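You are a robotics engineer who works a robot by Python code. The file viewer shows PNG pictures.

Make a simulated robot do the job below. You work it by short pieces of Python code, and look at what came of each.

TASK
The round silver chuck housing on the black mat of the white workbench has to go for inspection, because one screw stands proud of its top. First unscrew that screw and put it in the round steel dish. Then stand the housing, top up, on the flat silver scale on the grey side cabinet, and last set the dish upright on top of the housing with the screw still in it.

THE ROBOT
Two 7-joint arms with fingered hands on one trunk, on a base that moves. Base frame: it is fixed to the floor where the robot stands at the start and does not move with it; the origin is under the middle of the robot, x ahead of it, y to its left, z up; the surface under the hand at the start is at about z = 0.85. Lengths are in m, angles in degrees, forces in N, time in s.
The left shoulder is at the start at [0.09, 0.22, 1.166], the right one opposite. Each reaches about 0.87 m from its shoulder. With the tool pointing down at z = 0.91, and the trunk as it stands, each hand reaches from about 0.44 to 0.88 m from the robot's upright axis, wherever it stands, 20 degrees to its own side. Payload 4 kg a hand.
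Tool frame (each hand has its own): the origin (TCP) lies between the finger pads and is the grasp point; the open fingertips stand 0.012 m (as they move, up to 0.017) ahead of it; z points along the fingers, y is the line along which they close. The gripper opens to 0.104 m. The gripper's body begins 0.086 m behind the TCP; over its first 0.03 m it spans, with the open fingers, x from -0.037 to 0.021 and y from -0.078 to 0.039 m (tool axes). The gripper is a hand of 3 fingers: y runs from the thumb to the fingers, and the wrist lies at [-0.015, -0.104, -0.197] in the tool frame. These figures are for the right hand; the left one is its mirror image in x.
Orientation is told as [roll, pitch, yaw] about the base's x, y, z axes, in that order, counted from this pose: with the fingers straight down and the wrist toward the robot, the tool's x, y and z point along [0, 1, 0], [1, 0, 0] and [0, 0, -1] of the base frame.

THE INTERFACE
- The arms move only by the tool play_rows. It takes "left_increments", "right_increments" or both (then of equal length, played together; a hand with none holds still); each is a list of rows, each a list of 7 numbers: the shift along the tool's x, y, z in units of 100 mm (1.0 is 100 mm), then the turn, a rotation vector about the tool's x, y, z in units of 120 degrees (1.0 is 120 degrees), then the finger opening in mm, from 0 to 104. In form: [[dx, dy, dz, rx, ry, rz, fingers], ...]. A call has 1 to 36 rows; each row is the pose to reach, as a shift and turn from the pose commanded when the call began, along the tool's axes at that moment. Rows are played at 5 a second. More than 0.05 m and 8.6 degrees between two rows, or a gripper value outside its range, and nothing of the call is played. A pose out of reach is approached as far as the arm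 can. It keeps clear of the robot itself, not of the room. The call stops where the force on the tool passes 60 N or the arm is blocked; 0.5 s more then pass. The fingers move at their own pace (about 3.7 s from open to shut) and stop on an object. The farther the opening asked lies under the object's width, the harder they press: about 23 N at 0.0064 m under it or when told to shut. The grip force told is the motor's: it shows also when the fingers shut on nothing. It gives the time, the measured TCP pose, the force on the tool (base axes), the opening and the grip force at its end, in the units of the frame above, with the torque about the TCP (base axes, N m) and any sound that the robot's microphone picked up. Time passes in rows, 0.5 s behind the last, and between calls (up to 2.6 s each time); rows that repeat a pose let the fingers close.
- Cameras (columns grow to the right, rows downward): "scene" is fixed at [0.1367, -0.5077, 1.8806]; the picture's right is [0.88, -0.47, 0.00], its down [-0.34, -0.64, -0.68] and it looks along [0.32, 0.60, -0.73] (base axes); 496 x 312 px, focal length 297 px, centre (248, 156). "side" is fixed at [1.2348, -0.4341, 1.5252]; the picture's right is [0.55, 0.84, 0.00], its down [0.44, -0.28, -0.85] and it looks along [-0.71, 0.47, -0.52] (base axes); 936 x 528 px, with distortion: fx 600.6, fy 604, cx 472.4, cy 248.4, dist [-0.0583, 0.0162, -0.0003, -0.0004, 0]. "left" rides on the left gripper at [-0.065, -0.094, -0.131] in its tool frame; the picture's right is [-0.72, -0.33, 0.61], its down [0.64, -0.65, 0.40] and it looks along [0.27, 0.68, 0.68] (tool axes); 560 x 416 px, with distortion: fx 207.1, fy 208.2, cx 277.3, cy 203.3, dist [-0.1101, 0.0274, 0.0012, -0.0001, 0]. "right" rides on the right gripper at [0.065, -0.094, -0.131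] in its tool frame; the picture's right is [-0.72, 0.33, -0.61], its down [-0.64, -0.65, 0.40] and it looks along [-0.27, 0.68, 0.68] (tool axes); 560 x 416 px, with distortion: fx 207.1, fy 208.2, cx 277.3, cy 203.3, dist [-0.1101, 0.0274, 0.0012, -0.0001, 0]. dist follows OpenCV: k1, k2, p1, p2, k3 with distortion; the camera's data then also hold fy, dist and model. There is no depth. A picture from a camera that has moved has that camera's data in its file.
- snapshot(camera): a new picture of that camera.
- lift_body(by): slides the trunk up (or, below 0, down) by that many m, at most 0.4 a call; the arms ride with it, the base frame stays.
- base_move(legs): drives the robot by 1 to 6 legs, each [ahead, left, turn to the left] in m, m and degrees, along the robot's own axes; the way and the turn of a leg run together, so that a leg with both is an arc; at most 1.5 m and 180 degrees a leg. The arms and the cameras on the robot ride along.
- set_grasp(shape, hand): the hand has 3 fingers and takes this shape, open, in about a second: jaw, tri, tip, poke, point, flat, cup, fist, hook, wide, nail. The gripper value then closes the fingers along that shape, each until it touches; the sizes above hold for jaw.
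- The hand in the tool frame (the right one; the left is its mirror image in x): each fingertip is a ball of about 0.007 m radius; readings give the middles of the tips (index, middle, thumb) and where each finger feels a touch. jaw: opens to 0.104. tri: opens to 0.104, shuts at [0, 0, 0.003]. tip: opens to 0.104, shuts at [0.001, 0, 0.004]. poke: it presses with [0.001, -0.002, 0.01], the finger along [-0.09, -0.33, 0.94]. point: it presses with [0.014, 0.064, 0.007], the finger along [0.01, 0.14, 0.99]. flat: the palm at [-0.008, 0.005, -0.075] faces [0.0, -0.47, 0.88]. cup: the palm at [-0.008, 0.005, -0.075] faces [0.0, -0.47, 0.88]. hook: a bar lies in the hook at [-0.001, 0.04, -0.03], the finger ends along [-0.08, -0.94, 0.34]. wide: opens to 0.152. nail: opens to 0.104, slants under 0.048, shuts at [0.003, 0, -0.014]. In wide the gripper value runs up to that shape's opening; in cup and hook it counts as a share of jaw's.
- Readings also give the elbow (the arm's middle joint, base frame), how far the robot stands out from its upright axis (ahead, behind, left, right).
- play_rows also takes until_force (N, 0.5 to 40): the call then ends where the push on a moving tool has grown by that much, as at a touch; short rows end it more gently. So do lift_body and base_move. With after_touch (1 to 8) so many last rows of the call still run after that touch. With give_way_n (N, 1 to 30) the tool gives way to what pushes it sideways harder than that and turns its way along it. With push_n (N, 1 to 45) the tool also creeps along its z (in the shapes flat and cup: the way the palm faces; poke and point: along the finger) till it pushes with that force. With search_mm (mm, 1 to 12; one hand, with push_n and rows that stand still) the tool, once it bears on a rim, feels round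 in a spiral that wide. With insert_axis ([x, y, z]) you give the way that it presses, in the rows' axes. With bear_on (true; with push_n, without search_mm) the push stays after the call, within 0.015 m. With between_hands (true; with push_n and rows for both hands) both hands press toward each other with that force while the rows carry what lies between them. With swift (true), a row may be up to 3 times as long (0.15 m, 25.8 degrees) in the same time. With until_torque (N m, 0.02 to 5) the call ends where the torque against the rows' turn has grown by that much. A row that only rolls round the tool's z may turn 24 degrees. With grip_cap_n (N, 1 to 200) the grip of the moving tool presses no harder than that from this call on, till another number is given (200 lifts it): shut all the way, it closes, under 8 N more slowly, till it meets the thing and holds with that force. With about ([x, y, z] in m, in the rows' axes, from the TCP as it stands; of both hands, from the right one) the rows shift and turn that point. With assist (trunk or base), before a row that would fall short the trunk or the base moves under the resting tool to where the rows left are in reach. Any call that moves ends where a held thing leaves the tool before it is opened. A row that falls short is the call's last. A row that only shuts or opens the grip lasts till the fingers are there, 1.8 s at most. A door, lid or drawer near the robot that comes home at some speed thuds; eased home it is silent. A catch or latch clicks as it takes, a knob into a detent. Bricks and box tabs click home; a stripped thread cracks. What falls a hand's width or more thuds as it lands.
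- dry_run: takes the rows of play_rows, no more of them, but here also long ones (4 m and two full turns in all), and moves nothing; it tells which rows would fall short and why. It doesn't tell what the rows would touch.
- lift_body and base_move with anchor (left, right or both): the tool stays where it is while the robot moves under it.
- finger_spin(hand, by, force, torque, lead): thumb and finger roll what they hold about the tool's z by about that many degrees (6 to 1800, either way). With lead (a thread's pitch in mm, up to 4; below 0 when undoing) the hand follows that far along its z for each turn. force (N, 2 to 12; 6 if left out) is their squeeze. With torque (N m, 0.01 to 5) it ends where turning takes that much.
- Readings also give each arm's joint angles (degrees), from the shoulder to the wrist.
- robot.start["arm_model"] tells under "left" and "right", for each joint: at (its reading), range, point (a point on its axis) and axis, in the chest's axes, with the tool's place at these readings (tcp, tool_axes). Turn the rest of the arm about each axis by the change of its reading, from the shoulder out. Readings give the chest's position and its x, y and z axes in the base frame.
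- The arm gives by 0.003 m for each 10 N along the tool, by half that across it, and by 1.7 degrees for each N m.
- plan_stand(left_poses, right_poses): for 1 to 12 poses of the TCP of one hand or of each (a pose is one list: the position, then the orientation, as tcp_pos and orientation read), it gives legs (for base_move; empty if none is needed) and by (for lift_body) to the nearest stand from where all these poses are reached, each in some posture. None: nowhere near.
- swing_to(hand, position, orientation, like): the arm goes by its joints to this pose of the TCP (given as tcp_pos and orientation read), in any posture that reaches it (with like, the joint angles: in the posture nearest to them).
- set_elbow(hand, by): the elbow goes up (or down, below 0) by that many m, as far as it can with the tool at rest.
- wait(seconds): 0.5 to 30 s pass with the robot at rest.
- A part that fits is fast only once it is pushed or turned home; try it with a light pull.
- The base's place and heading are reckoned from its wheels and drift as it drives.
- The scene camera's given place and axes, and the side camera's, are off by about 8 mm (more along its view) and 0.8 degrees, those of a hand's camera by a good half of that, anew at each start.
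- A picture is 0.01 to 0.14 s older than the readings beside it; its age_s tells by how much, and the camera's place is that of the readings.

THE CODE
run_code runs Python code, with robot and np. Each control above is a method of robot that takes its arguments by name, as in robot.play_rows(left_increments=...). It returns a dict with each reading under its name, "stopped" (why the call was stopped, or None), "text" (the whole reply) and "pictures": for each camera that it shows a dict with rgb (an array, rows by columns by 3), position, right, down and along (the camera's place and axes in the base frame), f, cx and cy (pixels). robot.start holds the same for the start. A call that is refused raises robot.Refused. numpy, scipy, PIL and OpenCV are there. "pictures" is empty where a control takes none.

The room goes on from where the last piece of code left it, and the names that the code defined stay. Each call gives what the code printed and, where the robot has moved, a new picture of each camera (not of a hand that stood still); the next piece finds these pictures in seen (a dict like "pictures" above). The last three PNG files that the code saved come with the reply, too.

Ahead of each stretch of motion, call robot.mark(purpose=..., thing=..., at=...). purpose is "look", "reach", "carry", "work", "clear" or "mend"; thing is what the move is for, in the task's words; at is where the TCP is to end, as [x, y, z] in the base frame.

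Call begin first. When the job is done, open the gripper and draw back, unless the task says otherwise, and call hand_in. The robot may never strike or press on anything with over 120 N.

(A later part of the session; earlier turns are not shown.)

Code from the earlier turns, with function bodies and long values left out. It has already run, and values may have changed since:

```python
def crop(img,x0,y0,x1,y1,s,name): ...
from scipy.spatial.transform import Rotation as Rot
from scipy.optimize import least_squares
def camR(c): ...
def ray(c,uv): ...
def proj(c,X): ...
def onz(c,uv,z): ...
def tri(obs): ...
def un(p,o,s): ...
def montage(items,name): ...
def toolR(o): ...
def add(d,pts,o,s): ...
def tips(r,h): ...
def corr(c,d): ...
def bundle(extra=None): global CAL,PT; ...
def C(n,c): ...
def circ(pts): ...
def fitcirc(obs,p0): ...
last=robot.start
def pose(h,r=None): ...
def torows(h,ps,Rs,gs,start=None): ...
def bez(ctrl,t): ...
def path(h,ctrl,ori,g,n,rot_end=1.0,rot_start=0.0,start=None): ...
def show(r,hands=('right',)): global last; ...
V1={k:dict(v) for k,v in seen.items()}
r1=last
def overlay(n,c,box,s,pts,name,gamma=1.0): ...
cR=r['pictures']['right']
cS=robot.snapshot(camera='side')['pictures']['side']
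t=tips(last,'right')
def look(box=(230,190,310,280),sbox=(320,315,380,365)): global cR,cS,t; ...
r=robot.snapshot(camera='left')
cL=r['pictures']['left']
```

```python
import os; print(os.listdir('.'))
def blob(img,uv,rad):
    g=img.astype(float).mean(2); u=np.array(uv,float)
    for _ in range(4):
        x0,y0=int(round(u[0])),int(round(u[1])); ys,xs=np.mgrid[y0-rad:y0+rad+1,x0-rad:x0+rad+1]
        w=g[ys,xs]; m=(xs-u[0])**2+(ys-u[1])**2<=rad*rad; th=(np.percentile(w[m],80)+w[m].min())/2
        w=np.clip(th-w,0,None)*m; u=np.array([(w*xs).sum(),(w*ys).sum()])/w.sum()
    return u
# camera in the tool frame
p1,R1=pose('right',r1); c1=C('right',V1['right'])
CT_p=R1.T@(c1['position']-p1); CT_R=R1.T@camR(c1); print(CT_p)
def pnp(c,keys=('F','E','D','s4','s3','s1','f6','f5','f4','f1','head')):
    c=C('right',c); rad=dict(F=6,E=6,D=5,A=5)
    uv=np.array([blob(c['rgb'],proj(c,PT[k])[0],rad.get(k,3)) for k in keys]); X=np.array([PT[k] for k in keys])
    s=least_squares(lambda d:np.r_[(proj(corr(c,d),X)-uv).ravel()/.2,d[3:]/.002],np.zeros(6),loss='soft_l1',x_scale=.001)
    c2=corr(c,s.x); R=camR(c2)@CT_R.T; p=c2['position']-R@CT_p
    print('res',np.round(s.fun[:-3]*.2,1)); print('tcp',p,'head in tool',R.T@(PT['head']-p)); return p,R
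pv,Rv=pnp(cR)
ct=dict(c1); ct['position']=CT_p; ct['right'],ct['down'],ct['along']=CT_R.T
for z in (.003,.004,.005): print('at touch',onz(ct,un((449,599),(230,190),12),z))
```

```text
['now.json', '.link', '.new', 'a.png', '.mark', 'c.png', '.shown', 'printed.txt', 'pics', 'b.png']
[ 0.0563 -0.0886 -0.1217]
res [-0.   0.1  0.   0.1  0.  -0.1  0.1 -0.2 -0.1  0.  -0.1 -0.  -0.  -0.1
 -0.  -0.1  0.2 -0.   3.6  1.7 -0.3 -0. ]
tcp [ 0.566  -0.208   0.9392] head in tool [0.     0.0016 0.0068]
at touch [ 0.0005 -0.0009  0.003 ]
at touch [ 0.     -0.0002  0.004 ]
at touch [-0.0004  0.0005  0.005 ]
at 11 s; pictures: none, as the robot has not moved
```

```python
show(robot.play_rows(right_increments=[[-0.002,0.012,0.014,0,0,0,18],[-0.003,0.020,0.025,0,0,0,18]]))
look(); K_=('F','E','D','s4','s3','s1','f6','f5','f4','head'); pv,Rv=pnp(cR,K_)
```

```text
t 11.2 stopped None
  right_tcp_pos [0.5684, -0.2079, 0.9368]
  right_orientation [0.0, 0.0, 34.7]
  right_wrist_force [-0.4, 1.3, 0.1]
  right_moment [0.01, -0.03, -0.02]
  right_opening 0.019
  right_gripper_force 0.0
  right_shape tip
  right_fingertips [[-0.0001, 0.0157, 0.0043], [-0.0078, -0.0044, -0.047], [0.0006, -0.0174, 0.0025]]
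  right_joint angles [-62.4, 146.5, 47.1, 104.4, 111.9, -17.8, 7.2]
  right_elbow [0.2557, -0.4209, 1.3114]
  right joints allow a turn about the tool's z of [0.0, 0.0]
  trunk travel left (down, up) [-0.565, 0.375]
  robot x, y, heading [0.0042, 0.0018, -0.3]
  stands out [0.688, 0.304, 0.308, 0.502]
  chest position [0.0034, -0.0013, 1.1492]
  chest axes [[1.0, 0.0, -0.0029], [0.0, 1.0, 0.0011], [0.0029, -0.0011, 1.0]]
res [ 0.1  0.1 -0.   0.1  0.   0.1 -0.1 -0.2 -0.1 -0.1  0.  -0.   0.   0.
  0.1 -0.   0.1 -0.  -0.2 -0. ]
tcp [ 0.5677 -0.2076  0.9373] head in tool [ 0.0007 -0.      0.0048]
at 11 s; pictures: scene, side, a.png, b.png
```

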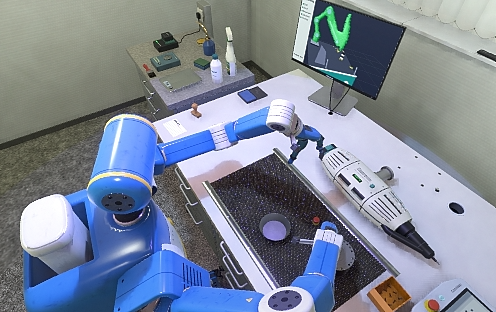

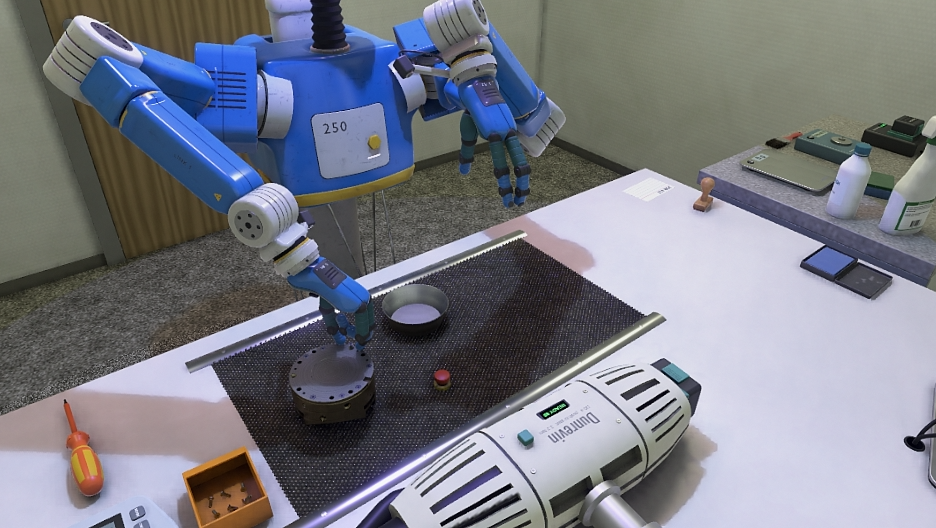

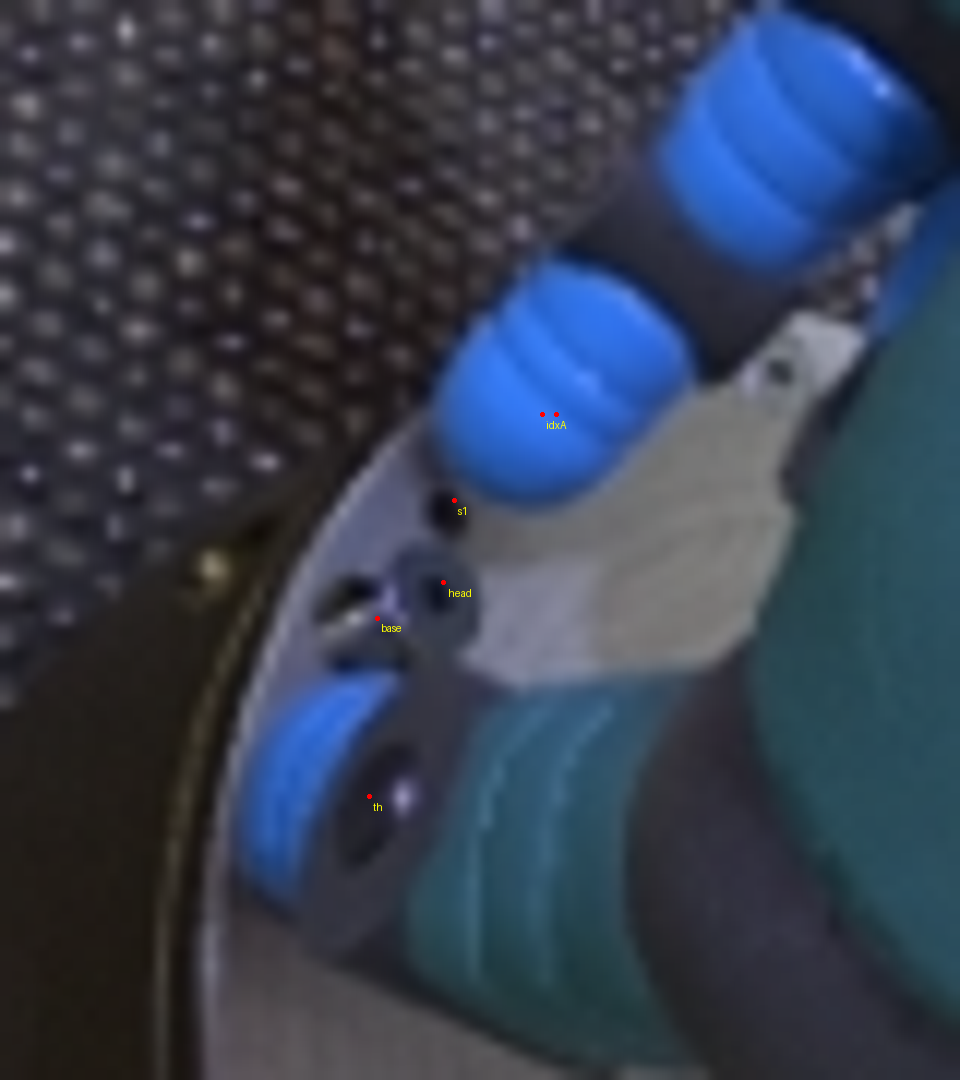

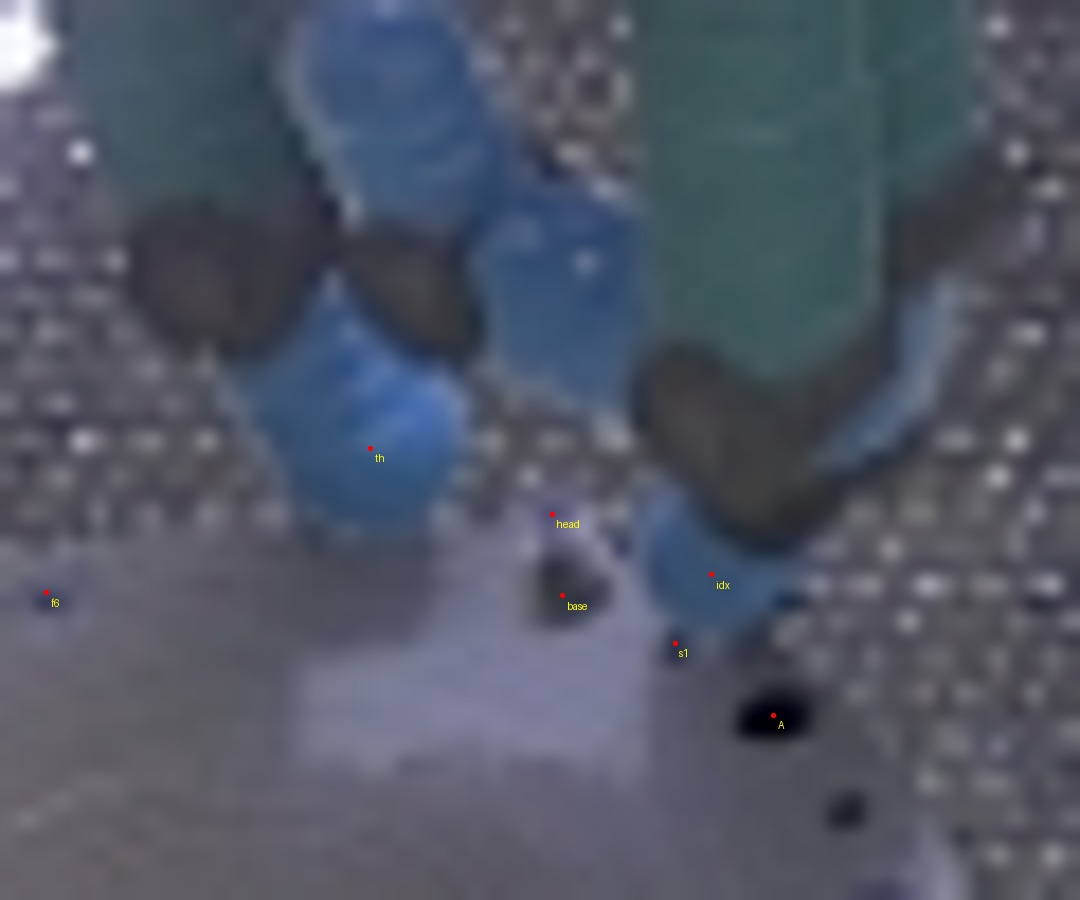

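```python
show(robot.play_rows(right_increments=[[0.002,0.002,0.006,0,0,0,18]]))
if not last.get('right_touch'):
    robot.mark(purpose='work',thing='screw',at=[0.5678,-0.2072,0.938])
    r=robot.finger_spin(hand='right',by=-720,force=5,lead=-0.7); show(r)
look(); pv,Rv=pnp(cR,('F','E','D','s4','s3','f6','f5','f4'))
```

```text
t 11.7 stopped None
  right_tcp_pos [0.5674, -0.2062, 0.9368]
  right_orientation [0.0, 0.0, 34.7]
  right_wrist_force [-0.8, -0.5, 0.2]
  right_moment [-0.03, -0.01, 0.01]
  right_opening 0.019
  right_gripper_force 0.0
  right_shape tip
  right_fingertips [[-0.0001, 0.0157, 0.0043], [-0.0078, -0.0044, -0.047], [0.0006, -0.0174, 0.0025]]
  right_joint angles [-62.4, 146.7, 47.0, 104.5, 111.8, -17.7, 7.5]
  right_elbow [0.2571, -0.4173, 1.3087]
  right joints allow a turn about the tool's z of [0.0, 0.0]
  trunk travel left (down, up) [-0.565, 0.375]
  robot x, y, heading [0.0042, 0.0018, -0.3]
  stands out [0.688, 0.304, 0.308, 0.501]
  chest position [0.0033, -0.0013, 1.1492]
  chest axes [[1.0, 0.0, -0.0028], [0.0, 1.0, 0.0011], [0.0028, -0.0011, 1.0]]
t 13.8 stopped the wrist has no room to roll
  right_tcp_pos [0.5684, -0.207, 0.9372]
  right_orientation [-0.1, 0.0, 34.7]
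  right_wrist_force [-0.2, 1.2, 2.2]
  right_mean force [0.45, 0.61, 1.6]
  right_moment [0.01, 0.01, 0.04]
  right_opening 0.003
  right_gripper_force 5.4
  right_shape tip
  right_fingertips [[0.0011, 0.0073, 0.0042], [-0.0078, -0.0044, -0.0559], [0.0001, -0.0102, 0.0032]]
  right_touch [[0.0, 0.0021, 0.0055], None, [0.0012, -0.0059, 0.0068]]
  right_joint angles [-62.5, 146.6, 47.2, 104.3, 112.0, -17.9, 7.1]
  right_elbow [0.2572, -0.4198, 1.3101]
  trunk travel left (down, up) [-0.565, 0.375]
  robot x, y, heading [0.0042, 0.0018, -0.3]
  stands out [0.688, 0.304, 0.308, 0.501]
  chest position [0.003, -0.0009, 1.1492]
  chest axes [[1.0, 0.0, -0.0026], [0.0, 1.0, 0.0008], [0.0026, -0.0008, 1.0]]
  fingers rolled 0.0
  strokes 0
res [ 0.1 -0.   0.1  0.1 -0.  -0.  -0.  -0.1 -0.1  0.1 -0.2  0.   0.  -0.
  0.1 -0. ]
tcp [ 0.5679 -0.2068  0.9382] head in tool [ 0.0001 -0.0007  0.0058]
at 14 s; pictures: scene, right, side, a.png, b.png
```

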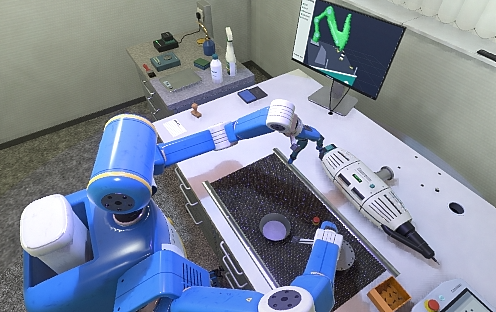

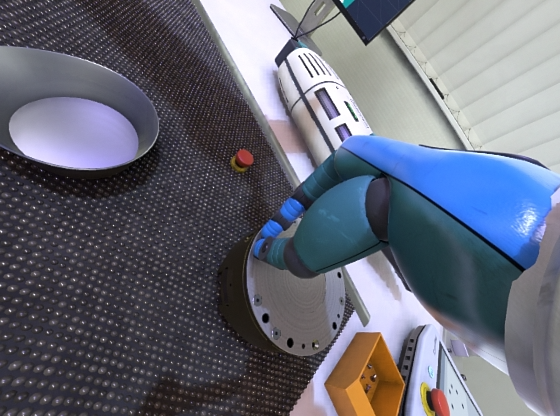

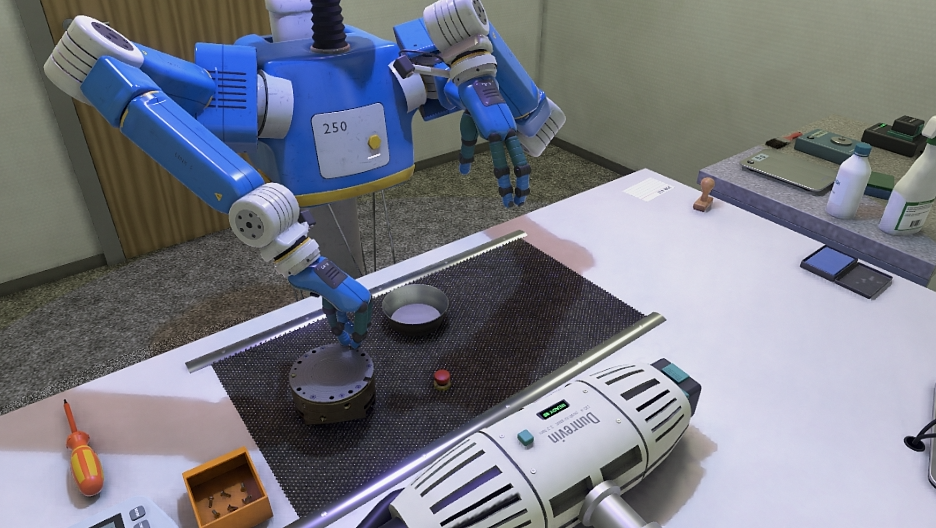

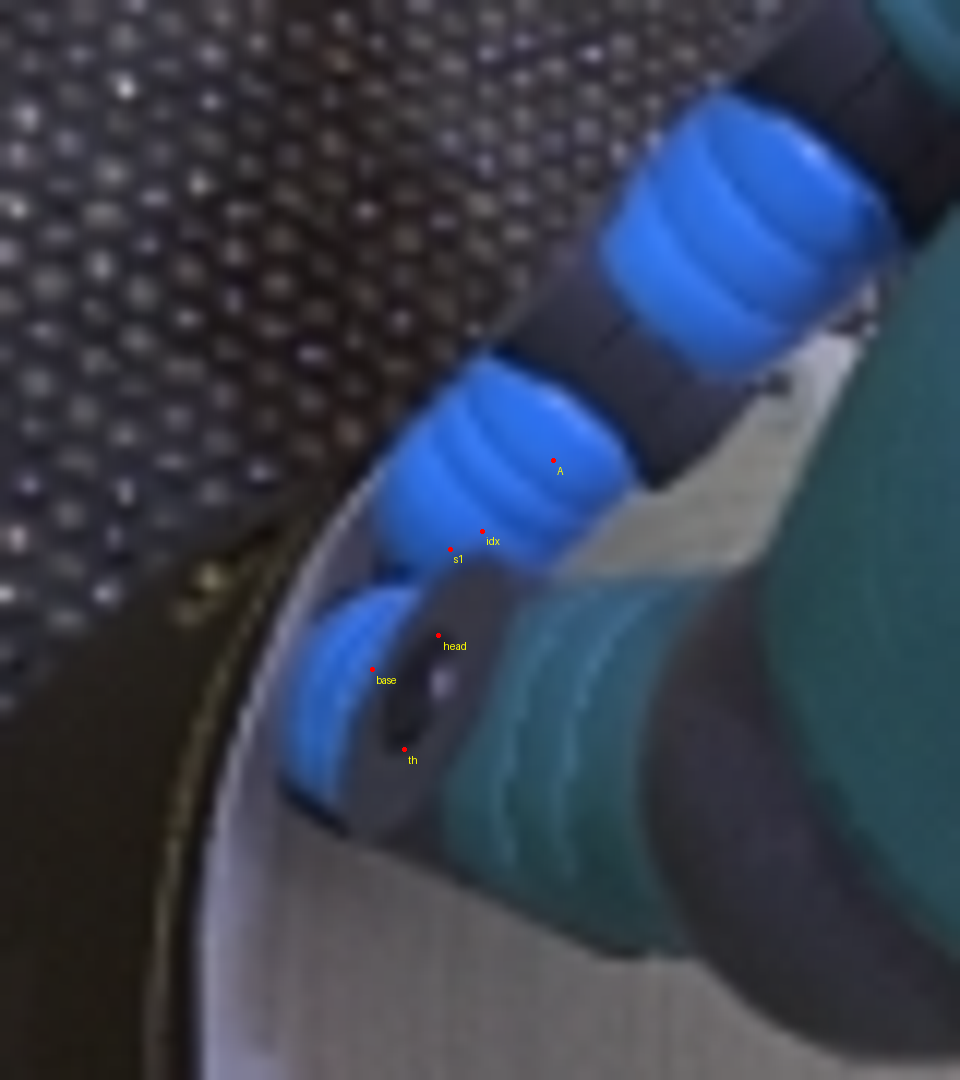

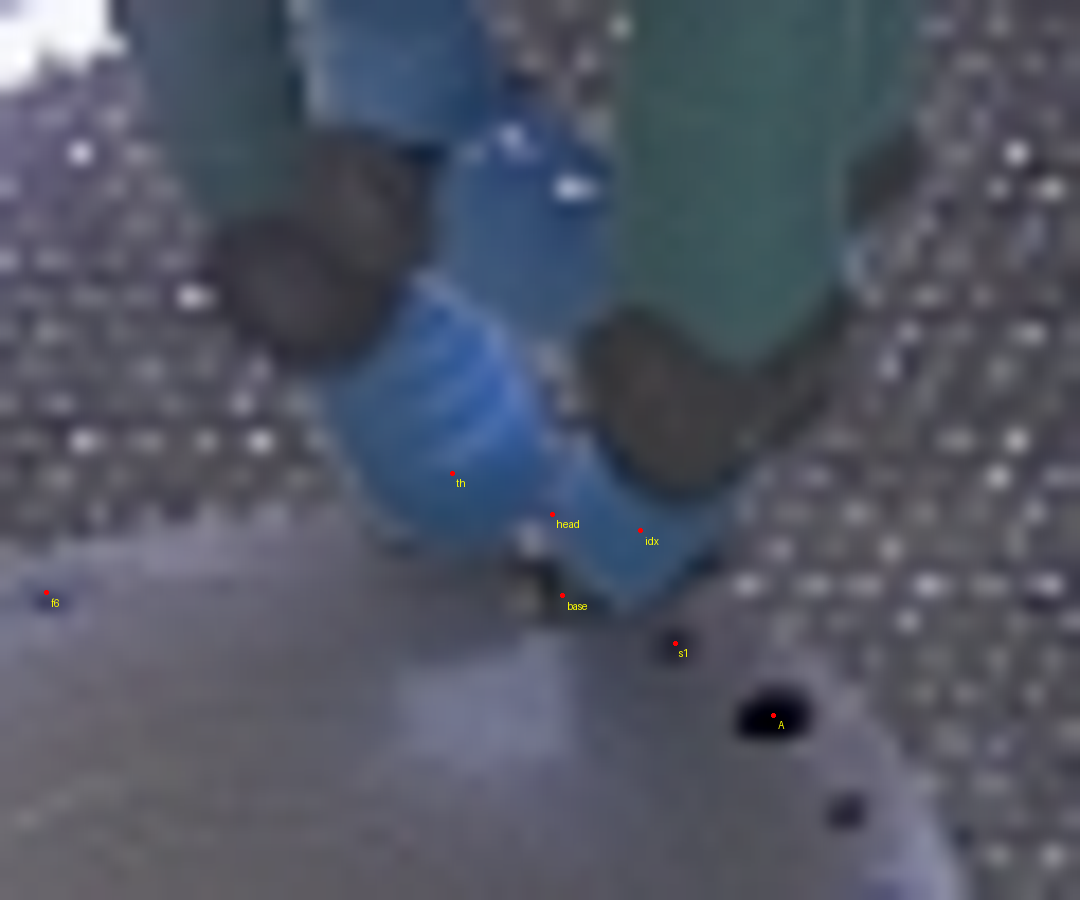

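```python
print(last['text'])
AM=robot.start['arm_model']
def fk(h,q):
    m=AM[h]; R=np.eye(3); t_=np.zeros(3); pts=[]; ax=[]
    for i in range(7):
        a=np.array(m['axis'][i]); a=a/np.linalg.norm(a); pt=np.array(m['point'][i]); pts.append(R@pt+t_); ax.append(R@a)
        Ri=Rot.from_rotvec(a*np.radians(q[i]-m['at'][i])).as_matrix()
        t_=t_+R@(pt-Ri@pt); R=R@Ri
    return R@np.array(m['tcp'])+t_, R@np.array(m['tool_axes']).T, np.array(pts), np.array(ax)
def jac(h,q):
    p,R,pts,ax=fk(h,q); return np.vstack([np.cross(ax,p-pts).T,ax.T]),p,R,pts
def ik(h,q,pt,Rt,it=40,center=0.0):
    q=np.array(q,float); rg=np.array(AM[h]['range'])
    for i in range(it):
        J,p,R,_=jac(h,q); e=np.r_[pt-p,Rot.from_matrix(Rt@R.T).as_rotvec()]
        if np.linalg.norm(e)<1e-5 and (center==0 or i>5): break
        Ji=J.T@np.linalg.inv(J@J.T+1e-5*np.eye(6)); dq=np.degrees(Ji@e)
        if center and i<5:
            u=(q-rg.mean(1))/(np.diff(rg,axis=1)[:,0]/2); dq+=(np.eye(7)-Ji@J)@(-center*u**7)
        q+=dq*min(1,15/np.abs(dq).max())
    return q,np.linalg.norm(e)
def margin(h,q): rg=np.array(AM[h]['range']); return np.minimum(q-rg[:,0],rg[:,1]-q)
q0=np.array(last['right_joint angles']); ch=np.array(last['chest position'])
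p,R,pts,_=fk('right',q0); print(p+ch,pts[3]+ch)
for sg in (1,-1):
    q=q0.copy(); prev=None
    for i in range(60):
        J=jac('right',q)[0]; n=np.linalg.svd(J)[2][-1]
        n=n*np.sign(n@prev) if prev is not None else n*sg*np.sign(n[0]); prev=n
        q,e=ik('right',q+5*n,p,R)
        if i%3==2: print(sg,np.round(q),'elbow',np.round(fk('right',q)[2][3]+ch,3),'margin',round(margin('right',q).min()))
```

```text
time_s: 13.8
left_tcp_pos: [0.6114, 0.0024, 1.1605]
left_orientation: [0.1, 0.2, 0.2]
left_wrist_force: [0.8, 0.4, -0.3]
left_mean force: [-0.11, 0.02, -0.16]
left_moment: [0.01, -0.01, 0.0]
left_opening: 0.1036
left_gripper_force: 0.2
left_shape: jaw
left_fingertips: [[-0.0064, 0.0578, 0.0027], [0.0112, 0.0592, 0.0037], [-0.0004, -0.0594, 0.0025]]
left_joint angles: [80.5, 21.3, -27.7, 88.7, 38.1, -115.4, 50.4]
left_elbow: [0.4127, 0.237, 1.146]
right_tcp_pos: [0.5684, -0.207, 0.9372]
right_orientation: [-0.1, 0.0, 34.7]
right_wrist_force: [-0.2, 1.2, 2.2]
right_mean force: [0.45, 0.61, 1.6]
right_moment: [0.01, 0.01, 0.04]
right_opening: 0.003
right_gripper_force: 5.4
right_shape: tip
right_fingertips: [[0.0011, 0.0073, 0.0042], [-0.0078, -0.0044, -0.0559], [0.0001, -0.0102, 0.0032]]
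right_touch: [[0.0, 0.0021, 0.0055], -, [0.0012, -0.0059, 0.0068]]
right_joint angles: [-62.5, 146.6, 47.2, 104.3, 112.0, -17.9, 7.1]
right_elbow: [0.2572, -0.4198, 1.3101]
trunk travel left (down, up): [-0.565, 0.375]
robot x, y, heading: [0.0042, 0.0018, -0.3]
stands out: [0.688, 0.304, 0.308, 0.501]
chest position: [0.003, -0.0009, 1.1492]
chest axes: [[1.0, 0.0, -0.0026], [0.0, 1.0, 0.0008], [0.0026, -0.0008, 1.0]]
fingers rolled: 0.0
strokes: 0
stopped: the wrist has no room to roll
[ 0.5664 -0.2056  0.9416] [ 0.2563 -0.4183  1.3109]
1 [-58. 149.  41. 105. 122. -14.   1.] elbow [ 0.259 -0.404  1.325] margin -2
1 [-55. 152.  36. 105. 132. -12.  -8.] elbow [ 0.261 -0.391  1.336] margin -5
1 [-53. 154.  33. 105. 143. -10. -17.] elbow [ 0.263 -0.381  1.343] margin -7
1 [-51. 156.  30. 105. 154.  -9. -26.] elbow [ 0.264 -0.373  1.348] margin -9
1 [-50. 157.  28. 105. 165.  -9. -36.] elbow [ 0.265 -0.366  1.352] margin -10
1 [-49. 158.  27. 105. 176.  -8. -46.] elbow [ 0.266 -0.36   1.356] margin -12
1 [-48. 160.  25. 105. 187.  -8. -56.] elbow [ 0.267 -0.353  1.36 ] margin -23
1 [-47. 161.  23. 105. 198.  -9. -66.] elbow [ 0.268 -0.346  1.363] margin -34
1 [-47. 162.  21. 105. 209.  -9. -76.] elbow [ 0.269 -0.338  1.366] margin -45
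1 [-46. 164.  19. 105. 220. -11. -86.] elbow [ 0.271 -0.329  1.37 ] margin -56
1 [-45. 167.  17. 105. 231. -12. -95.] elbow [ 0.273 -0.316  1.374] margin -67
1 [ -43.  170.   14.  105.  242.  -15. -103.] elbow [ 0.275 -0.298  1.379] margin -78
1 [ -42.  175.    9.  105.  252.  -20. -110.] elbow [ 0.279 -0.271  1.383] margin -88
1 [ -41.  182.    3.  106.  261.  -27. -114.] elbow [ 0.283 -0.235  1.383] margin -97
1 [ -41.  191.   -3.  106.  269.  -35. -115.] elbow [ 0.288 -0.194  1.377] margin -105
1 [ -42.  199.   -9.  105.  275.  -44. -115.] elbow [ 0.293 -0.152  1.362] margin -111
1 [ -44.  207.  -16.  105.  280.  -52. -113.] elbow [ 0.297 -0.114  1.34 ] margin -116
1 [ -47.  215.  -23.  105.  286.  -60. -111.] elbow [ 0.3   -0.081  1.311] margin -122
1 [ -52.  223.  -31.  105.  291.  -68. -108.] elbow [ 0.302 -0.055  1.278] margin -127
1 [ -57.  229.  -39.  105.  296.  -75. -105.] elbow [ 0.302 -0.036  1.244] margin -132
-1 [-69. 144.  56. 104. 104. -22.  11.] elbow [ 0.253 -0.433  1.293] margin -3
-1 [-77. 141.  66. 104.  98. -27.  13.] elbow [ 0.25  -0.446  1.273] margin -11
-1 [-85. 140.  76. 104.  94. -31.  14.] elbow [ 0.248 -0.457  1.253] margin -19
-1 [-94. 139.  87. 103.  89. -36.  14.] elbow [ 0.245 -0.465  1.233] margin -28
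-1 [-103.  140.   97.  103.   86.  -40.   14.] elbow [ 0.243 -0.471  1.213] margin -37
-1 [-112.  141.  108.  104.   82.  -44.   14.] elbow [ 0.24  -0.475  1.191] margin -46
-1 [-120.  142.  119.  104.   79.  -49.   12.] elbow [ 0.238 -0.477  1.167] margin -54
-1 [-128.  145.  129.  104.   75.  -54.   11.] elbow [ 0.235 -0.476  1.14 ] margin -62
-1 [-136.  150.  139.  105.   71.  -60.    9.] elbow [ 0.233 -0.471  1.11 ] margin -70
-1 [-142.  155.  149.  105.   67.  -66.    6.] elbow [ 0.231 -0.46   1.076] margin -76
-1 [-146.  162.  158.  105.   63.  -73.    3.] elbow [ 0.23  -0.443  1.042] margin -80
-1 [-150.  169.  166.  105.   57.  -80.   -1.] elbow [ 0.23  -0.418  1.008] margin -84
-1 [-151.  178.  173.  106.   51.  -87.   -6.] elbow [ 0.232 -0.386  0.978] margin -85
-1 [-152.  186.  179.  106.   45.  -93.  -12.] elbow [ 0.234 -0.35   0.955] margin -86
-1 [-152.  194.  185.  106.   38.  -98.  -18.] elbow [ 0.238 -0.31   0.939] margin -86
-1 [-150.  202.  192.  105.   31. -103.  -25.] elbow [ 0.244 -0.27   0.93 ] margin -84
-1 [-148.  210.  198.  105.   23. -106.  -32.] elbow [ 0.249 -0.23   0.928] margin -82
-1 [-145.  217.  204.  105.   15. -109.  -39.] elbow [ 0.255 -0.192  0.933] margin -79
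-1 [-141.  223.  211.  105.    7. -110.  -47.] elbow [ 0.262 -0.157  0.944] margin -76
-1 [-137.  228.  219.  105.   -1. -111.  -54.] elbow [ 0.268 -0.126  0.959] margin -81
at 14 s; pictures: none, as the robot has not moved
```

```python
import time
rng=np.random.default_rng(0); rgR=np.array(AM['right']['range'])
T=np.array([0.568,-0.207,0.937])
def sols(h,T,ori,ch,n=60):
    rg=np.array(AM[h]['range']); out=[]
    for i in range(n):
        q,e=ik(h,rng.uniform(rg[:,0],rg[:,1]),T-ch,toolR(ori),it=50)
        q=(q+180)%360-180
        if e<1e-4 and margin(h,q).min()>0: out.append(q)
    return sorted(out,key=lambda q:-margin(h,q).min())
def sweep(h,q,T,yaw,ch):
    res=[]
    for sg in(1,-1):
        qq=q.copy(); y=yaw
        while abs(y-yaw)<150:
            q2,e=ik(h,qq,T-ch,toolR([0,0,y+sg*10]),center=8,it=15)
            if e>1e-3 or margin(h,q2).min()<1: break
            qq=q2;y+=sg*10
        res.append((y,np.round(qq),np.round(fk(h,qq)[2][3]+ch,2)))
    return res
t0=time.time()
for dz in (0,0.15,0.3):
    c_=ch+[0,0,dz]; print('dz',dz)
    ss=sols('right',T,[0,0,35],c_); kept=[]
    for q in ss:
        if all(np.abs(q-k).max()>35 for k in kept):
            kept.append(q); sw=sweep('right',q,T,35,c_)
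            print(np.round(q),'m',round(margin('right',q).min()),'elbow',np.round(fk('right',q)[2][3]+c_,2),'yaw',sw[0][0],sw[1][0])
print(time.time()-t0)
```

```text
dz 0
[ 39.  63. -30. 111.  69. -68.  11.] m 33 elbow [ 0.25 -0.48  1.06] yaw 185 -115
[ 86.  80. -94. 112.  85. -35.  20.] m 32 elbow [ 0.26 -0.48  1.24] yaw 185 -115
[  85.   80.  -93.  112.  -96.   35. -160.] m 12 elbow [ 0.26 -0.48  1.24] yaw 35 -115
[  30.   20.    6.  110.   39. -104.  -14.] m 11 elbow [ 0.27 -0.32  0.91] yaw 185 -15
[ 120.   70. -139.  111.  -80.   13. -162.] m 8 elbow [ 0.28 -0.42  1.33] yaw 35 -115
[  31.   12.   12.  110. -149.  109.  159.] m 6 elbow [ 0.27 -0.28  0.9 ] yaw 185 25
[  45.   69.  -40.  111. -107.   61. -167.] m 5 elbow [ 0.25 -0.49  1.1 ] yaw 35 -115
[ 123.   67. -143.  111.  105.  -10.   14.] m 4 elbow [ 0.29 -0.41  1.34] yaw 185 35
[-65. 146.  49. 103. 113. -18.   5.] m 1 elbow [ 0.26 -0.42  1.3 ] yaw 35 35
[ 114.  -23.  131.  112.  -55.  -85. -106.] m 0 elbow [ 0.33 -0.01  1.21] yaw 125 35
dz 0.15
[ 18.  34. -14. 102.  46. -72. -11.] m 42 elbow [ 0.2  -0.39  1.06] yaw 185 -95
[ 70.  69. -97. 103.  60. -23.  34.] m 41 elbow [ 0.3  -0.47  1.31] yaw 185 -115
[  78.   68. -108.  103. -124.   18. -138.] m 34 elbow [ 0.31 -0.45  1.33] yaw 45 -115
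[  92.   63. -127.  103.   33.  -10.   74.] m 20 elbow [ 0.33 -0.42  1.37] yaw 185 -115
[  16.   16.    1.  102. -146.   83.  155.] m 17 elbow [ 0.19 -0.31  1.01] yaw 185 25
[  43.   65.  -60.  103. -118.   41. -164.] m 8 elbow [ 0.25 -0.48  1.22] yaw 35 -115
[ 100.   57. -139.  102.  -13.   -8.  128.] m 8 elbow [ 0.35 -0.39  1.4 ] yaw 185 -115
[ 101.   56. -141.  102.  160.    9.  -44.] m 4 elbow [ 0.35 -0.39  1.4 ] yaw 185 35
[ 101.  -20.  142.  102.  -43.  -73. -118.] m 3 elbow [ 0.36 -0.04  1.3 ] yaw 135 35
[ 29. -20.  39. 102.   2. -96. -62.] m 3 elbow [ 0.23 -0.12  1.04] yaw 185 -105
dz 0.3
[ 32.  49. -60.  82.  56. -30.   4.] m 62 elbow [ 0.25 -0.43  1.28] yaw 115 -115
[ 14.  27. -19.  81.  44. -52. -23.] m 50 elbow [ 0.18 -0.36  1.18] yaw 115 -115
[  59.   53. -103.   82.   35.  -11.   54.] m 44 elbow [ 0.32 -0.42  1.37] yaw 115 -115
[  70.   49. -121.   82.  -19.   -9.  120.] m 26 elbow [ 0.35 -0.39  1.4 ] yaw 115 -115
[  51.   54.  -90.   82. -130.   16. -149.] m 23 elbow [ 0.3  -0.43  1.34] yaw 105 5
[  12.   15.   -4.   81. -144.   60.  145.] m 20 elbow [ 0.17 -0.3   1.15] yaw 115 25
[  77.   44. -133.   82.  136.   13.  -26.] m 14 elbow [ 0.37 -0.37  1.42] yaw 115 25
[  78.   44. -135.   82.  -46.  -14.  158.] m 12 elbow [ 0.38 -0.36  1.42] yaw 115 -115
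[  62.   52. -108.   82. -157.    9. -111.] m 7 elbow [ 0.33 -0.41  1.38] yaw 105 5
[ 21. -16.  38.  81.  10. -73. -67.] m 7 elbow [ 0.2  -0.14  1.17] yaw 115 -115
1.3843364715576172
at 14 s; pictures: none, as the robot has not moved
```

```python
for zl in (0.99,1.02):
    qs,e=ik('right',q0,np.array([0.566,-0.215,zl])-ch,toolR([0,0,30]),center=8); print('start',np.round(qs),e)
    for like in ([39,63,-30,111,69,-68,11],[55,75,-55,111,75,-55,15],[30,45,-12,110,55,-85,0]):
        qe,e=ik('right',like,np.array([0.568,-0.207,zl])-ch,toolR([0,0,20]))
        tr_=np.array([fk('right',qs+(qe-qs)*u)[0]+ch for u in np.linspace(0,1,9)])
        print(zl,np.round(qe),'elbow',np.round(fk('right',qe)[2][3]+ch,2)); print(np.round(tr_.T,3))
```

```text
start [-55. 144.  46. 106. 114. -24.  11.] 2.711597499556767e-09
0.99 [ 45.  64. -29. 115.  64. -78.  31.] elbow [ 0.27 -0.48  1.08]
[[ 0.566  0.564  0.548  0.53   0.521  0.526  0.54   0.557  0.568]
 [-0.215 -0.307 -0.378 -0.422 -0.434 -0.413 -0.364 -0.292 -0.207]
 [ 0.99   1.034  1.057  1.056  1.036  1.01   0.99   0.982  0.99 ]]
0.99 [ 60.  76. -52. 116.  71. -63.  37.] elbow [ 0.26 -0.49  1.17]
[[ 0.566  0.566  0.552  0.537  0.53   0.536  0.549  0.562  0.568]
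 [-0.215 -0.306 -0.375 -0.416 -0.425 -0.401 -0.35  -0.281 -0.207]
 [ 0.99   1.034  1.059  1.06   1.042  1.018  0.998  0.989  0.99 ]]
0.99 [ 37.  44. -10. 115.  51. -95.  20.] elbow [ 0.28 -0.42  0.99]
[[ 0.566  0.562  0.541  0.519  0.508  0.514  0.533  0.555  0.568]
 [-0.215 -0.317 -0.396 -0.446 -0.461 -0.439 -0.385 -0.304 -0.207]
 [ 0.99   1.039  1.061  1.055  1.029  0.997  0.974  0.971  0.99 ]]
start [-52. 142.  48. 105. 116. -29.   9.] 2.3361590530096665e-09
1.02 [ 48.  64. -28. 115.  67. -80.  31.] elbow [ 0.27 -0.48  1.1 ]
[[ 0.566  0.562  0.545  0.528  0.521  0.526  0.541  0.558  0.568]
 [-0.215 -0.304 -0.372 -0.414 -0.425 -0.405 -0.357 -0.288 -0.207]
 [ 1.02   1.062  1.082  1.08   1.061  1.036  1.018  1.012  1.02 ]]
1.02 [ 63.  77. -50. 116.  75. -66.  36.] elbow [ 0.26 -0.49  1.18]
[[ 0.566  0.564  0.55   0.536  0.531  0.537  0.55   0.562  0.568]
 [-0.215 -0.302 -0.368 -0.407 -0.415 -0.392 -0.343 -0.278 -0.207]
 [ 1.02   1.062  1.084  1.084  1.067  1.044  1.026  1.018  1.02 ]]
1.02 [ 40.  45.  -9. 114.  54. -98.  21.] elbow [ 0.29 -0.42  1.01]
[[ 0.566  0.559  0.537  0.516  0.507  0.515  0.534  0.556  0.568]
 [-0.215 -0.314 -0.392 -0.44  -0.453 -0.432 -0.379 -0.301 -0.207]
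 [ 1.02   1.067  1.087  1.079  1.053  1.022  1.002  1.     1.02 ]]
at 14 s; pictures: none, as the robot has not moved
```

```python
robot.mark(purpose='mend',thing='screw',at=[0.5678,-0.2072,0.985])
rows=[[0,0,0,0,0,0,18]]+path('right',[[0.568,-0.207,0.97],[0.566,-0.215,0.99]],[0,0,31],18,5)
show(robot.play_rows(right_increments=rows))
show(robot.swing_to(hand='right',position=[0.5678,-0.2072,0.985],orientation=[0,0,20],like=[50,68,-36,115,66,-73,33]))
look(); pv,Rv=pnp(cR,('F','E','D','A'))
```

```text
t 16.0 stopped None
  right_tcp_pos [0.5653, -0.215, 0.9897]
  right_orientation [0.4, -0.1, 30.9]
  right_wrist_force [-0.5, 0.3, 0.0]
  right_moment [0.0, -0.02, 0.04]
  right_opening 0.0181
  right_gripper_force 0.0
  right_shape tip
  right_fingertips [[0.0002, 0.0162, 0.0047], [-0.0092, -0.0036, -0.0471], [-0.0002, -0.0163, 0.0028]]
  right_joint angles [-55.0, 142.6, 47.1, 106.2, 113.2, -24.8, 10.7]
  right_elbow [0.2309, -0.4269, 1.3269]
  right joints allow a turn about the tool's z of [0.0, -40.0]
  trunk travel left (down, up) [-0.565, 0.375]
  robot x, y, heading [0.0042, 0.0018, -0.3]
  stands out [0.688, 0.304, 0.308, 0.512]
  chest position [0.0031, -0.0015, 1.1492]
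  chest axes [[1.0, 0.0, -0.0027], [0.0, 1.0, 0.0013], [0.0027, -0.0013, 1.0]]
t 19.9 stopped None
  right_tcp_pos [0.5667, -0.2076, 0.9849]
  right_orientation [0.0, 0.1, 20.0]
  right_wrist_force [0.1, 0.2, -0.6]
  right_moment [-0.01, 0.01, 0.01]
  right_opening 0.0181
  right_gripper_force 0.0
  right_shape tip
  right_fingertips [[0.0002, 0.0162, 0.0047], [-0.0092, -0.0036, -0.0471], [-0.0002, -0.0163, 0.0028]]
  right_joint angles [47.9, 67.9, -34.6, 116.2, 65.6, -73.5, 33.5]
  right_elbow [0.2612, -0.4876, 1.1063]
  trunk travel left (down, up) [-0.565, 0.375]
  robot x, y, heading [0.0042, 0.0018, -0.3]
  stands out [0.688, 0.304, 0.308, 0.564]
  chest position [0.0034, -0.0015, 1.1491]
  chest axes [[1.0, 0.0001, -0.0029], [0.0, 1.0, 0.0013], [0.0029, -0.0013, 1.0]]
res [ 0.   0.  -0.1  0.   0.  -0.1  0.   0. ]
tcp [ 0.5677 -0.2074  0.9855] head in tool [ 0.0002 -0.      0.0531]
at 20 s; pictures: scene, right, side, a.png, b.png
```

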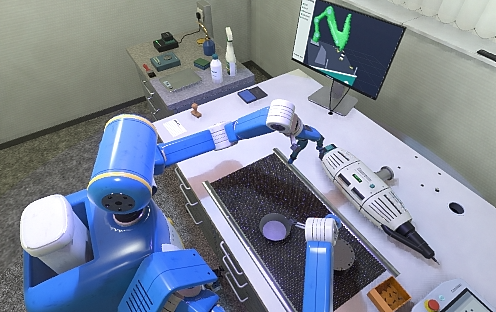

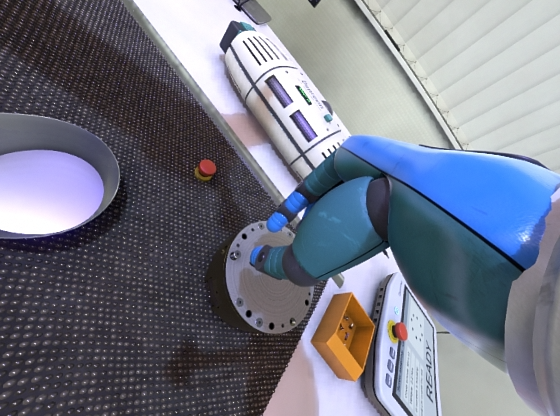

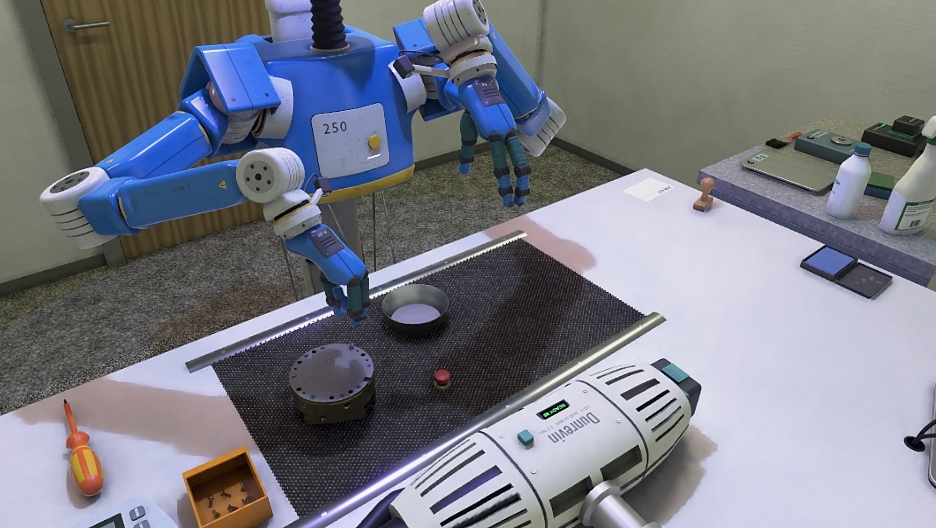

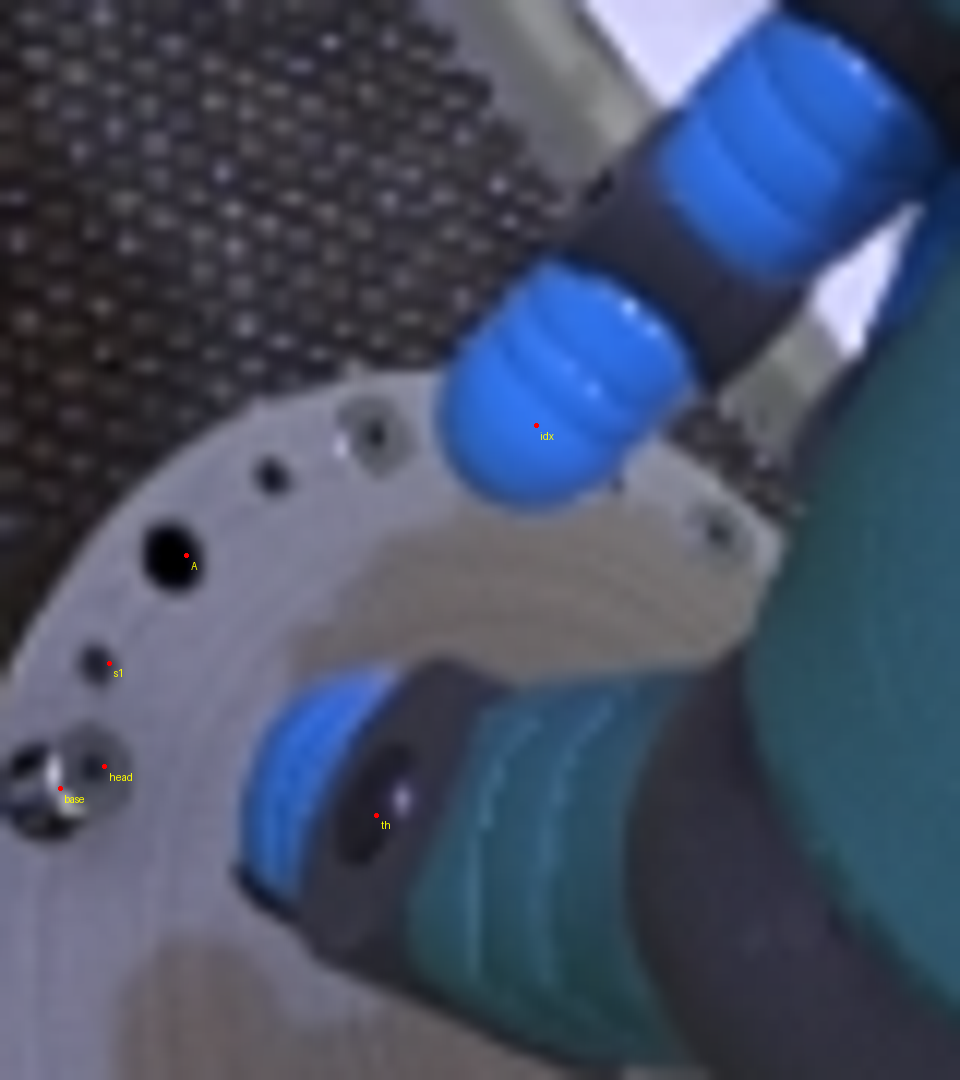

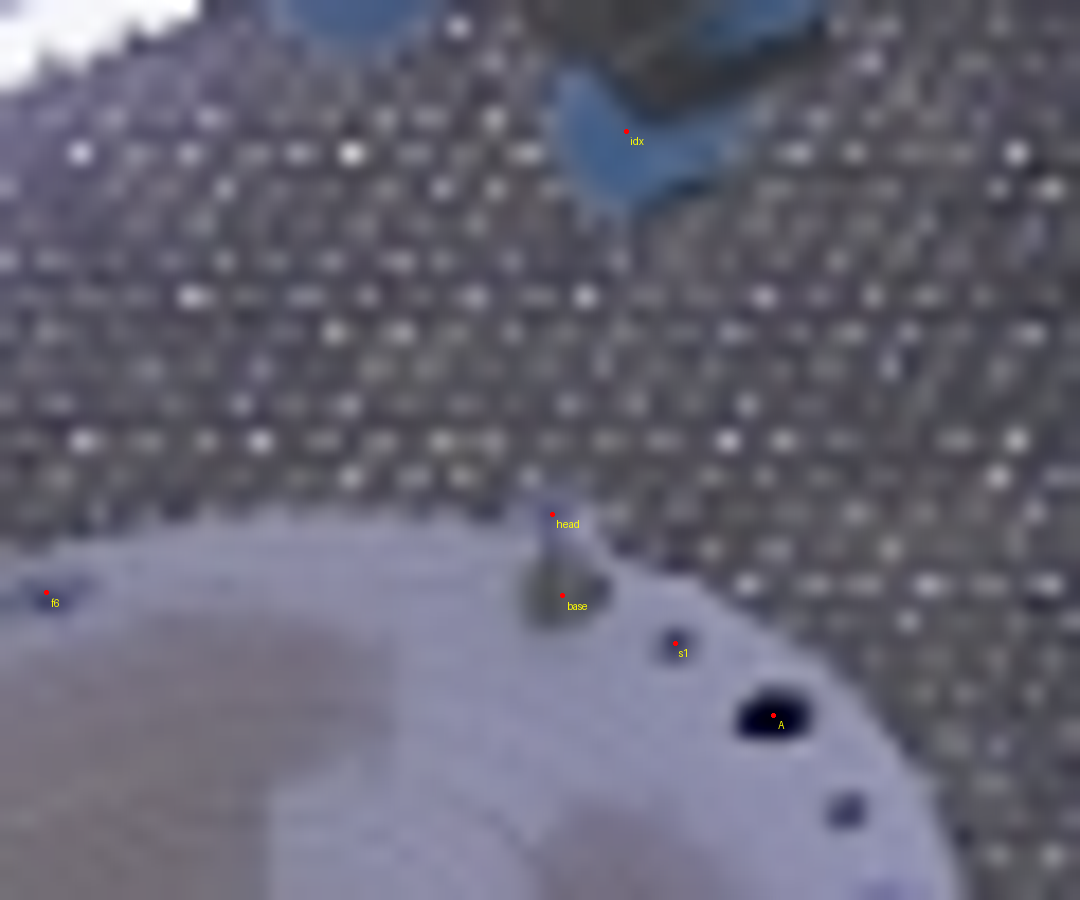

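```python
robot.mark(purpose='reach',thing='screw',at=[0.5678,-0.2072,0.9365])
def ease(n): u=np.arange(1,n+1)/n; return 0.5-0.5*np.cos(np.pi*u)
rows=[[0,0,float(0.487*e),0,0,0,14] for e in ease(6)]
show(robot.play_rows(right_increments=rows))
look(); K_=('F','E','D','s4','s3','f6','f5','f4'); pv,Rv=pnp(cR,K_)
```

```text
t 21.5 stopped None
  right_tcp_pos [0.5678, -0.2073, 0.9352]
  right_orientation [0.0, 0.1, 20.0]
  right_wrist_force [-0.1, 0.1, -0.6]
  right_moment [-0.02, 0.04, 0.01]
  right_opening 0.0133
  right_gripper_force 0.1
  right_shape tip
  right_fingertips [[0.0002, 0.0141, 0.0038], [-0.0088, -0.0047, -0.047], [-0.0004, -0.0154, 0.0028]]
  right_touch [[0.0033, 0.0156, 0.0123], None, None]
  right_joint angles [43.1, 66.3, -37.0, 116.1, 60.0, -68.9, 33.9]
  right_elbow [0.2533, -0.4866, 1.0821]
  right joints allow a turn about the tool's z of [140.0, -190.0]
  trunk travel left (down, up) [-0.565, 0.375]
  robot x, y, heading [0.0042, 0.0018, -0.3]
  stands out [0.688, 0.304, 0.308, 0.564]
  chest position [0.0032, -0.0015, 1.1491]
  chest axes [[1.0, 0.0, -0.0028], [0.0, 1.0, 0.0013], [0.0028, -0.0013, 1.0]]
res [-0.  -0.  -0.   0.1  0.1 -0.2 -0.  -0.1  0.1 -0.1  0.  -0.   0.1  0.2
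 -1.4  0.1]
tcp [ 0.568  -0.2077  0.936 ] head in tool [ 0.0008 -0.0004  0.0036]
at 22 s; pictures: scene, right, side, a.png, b.png
```

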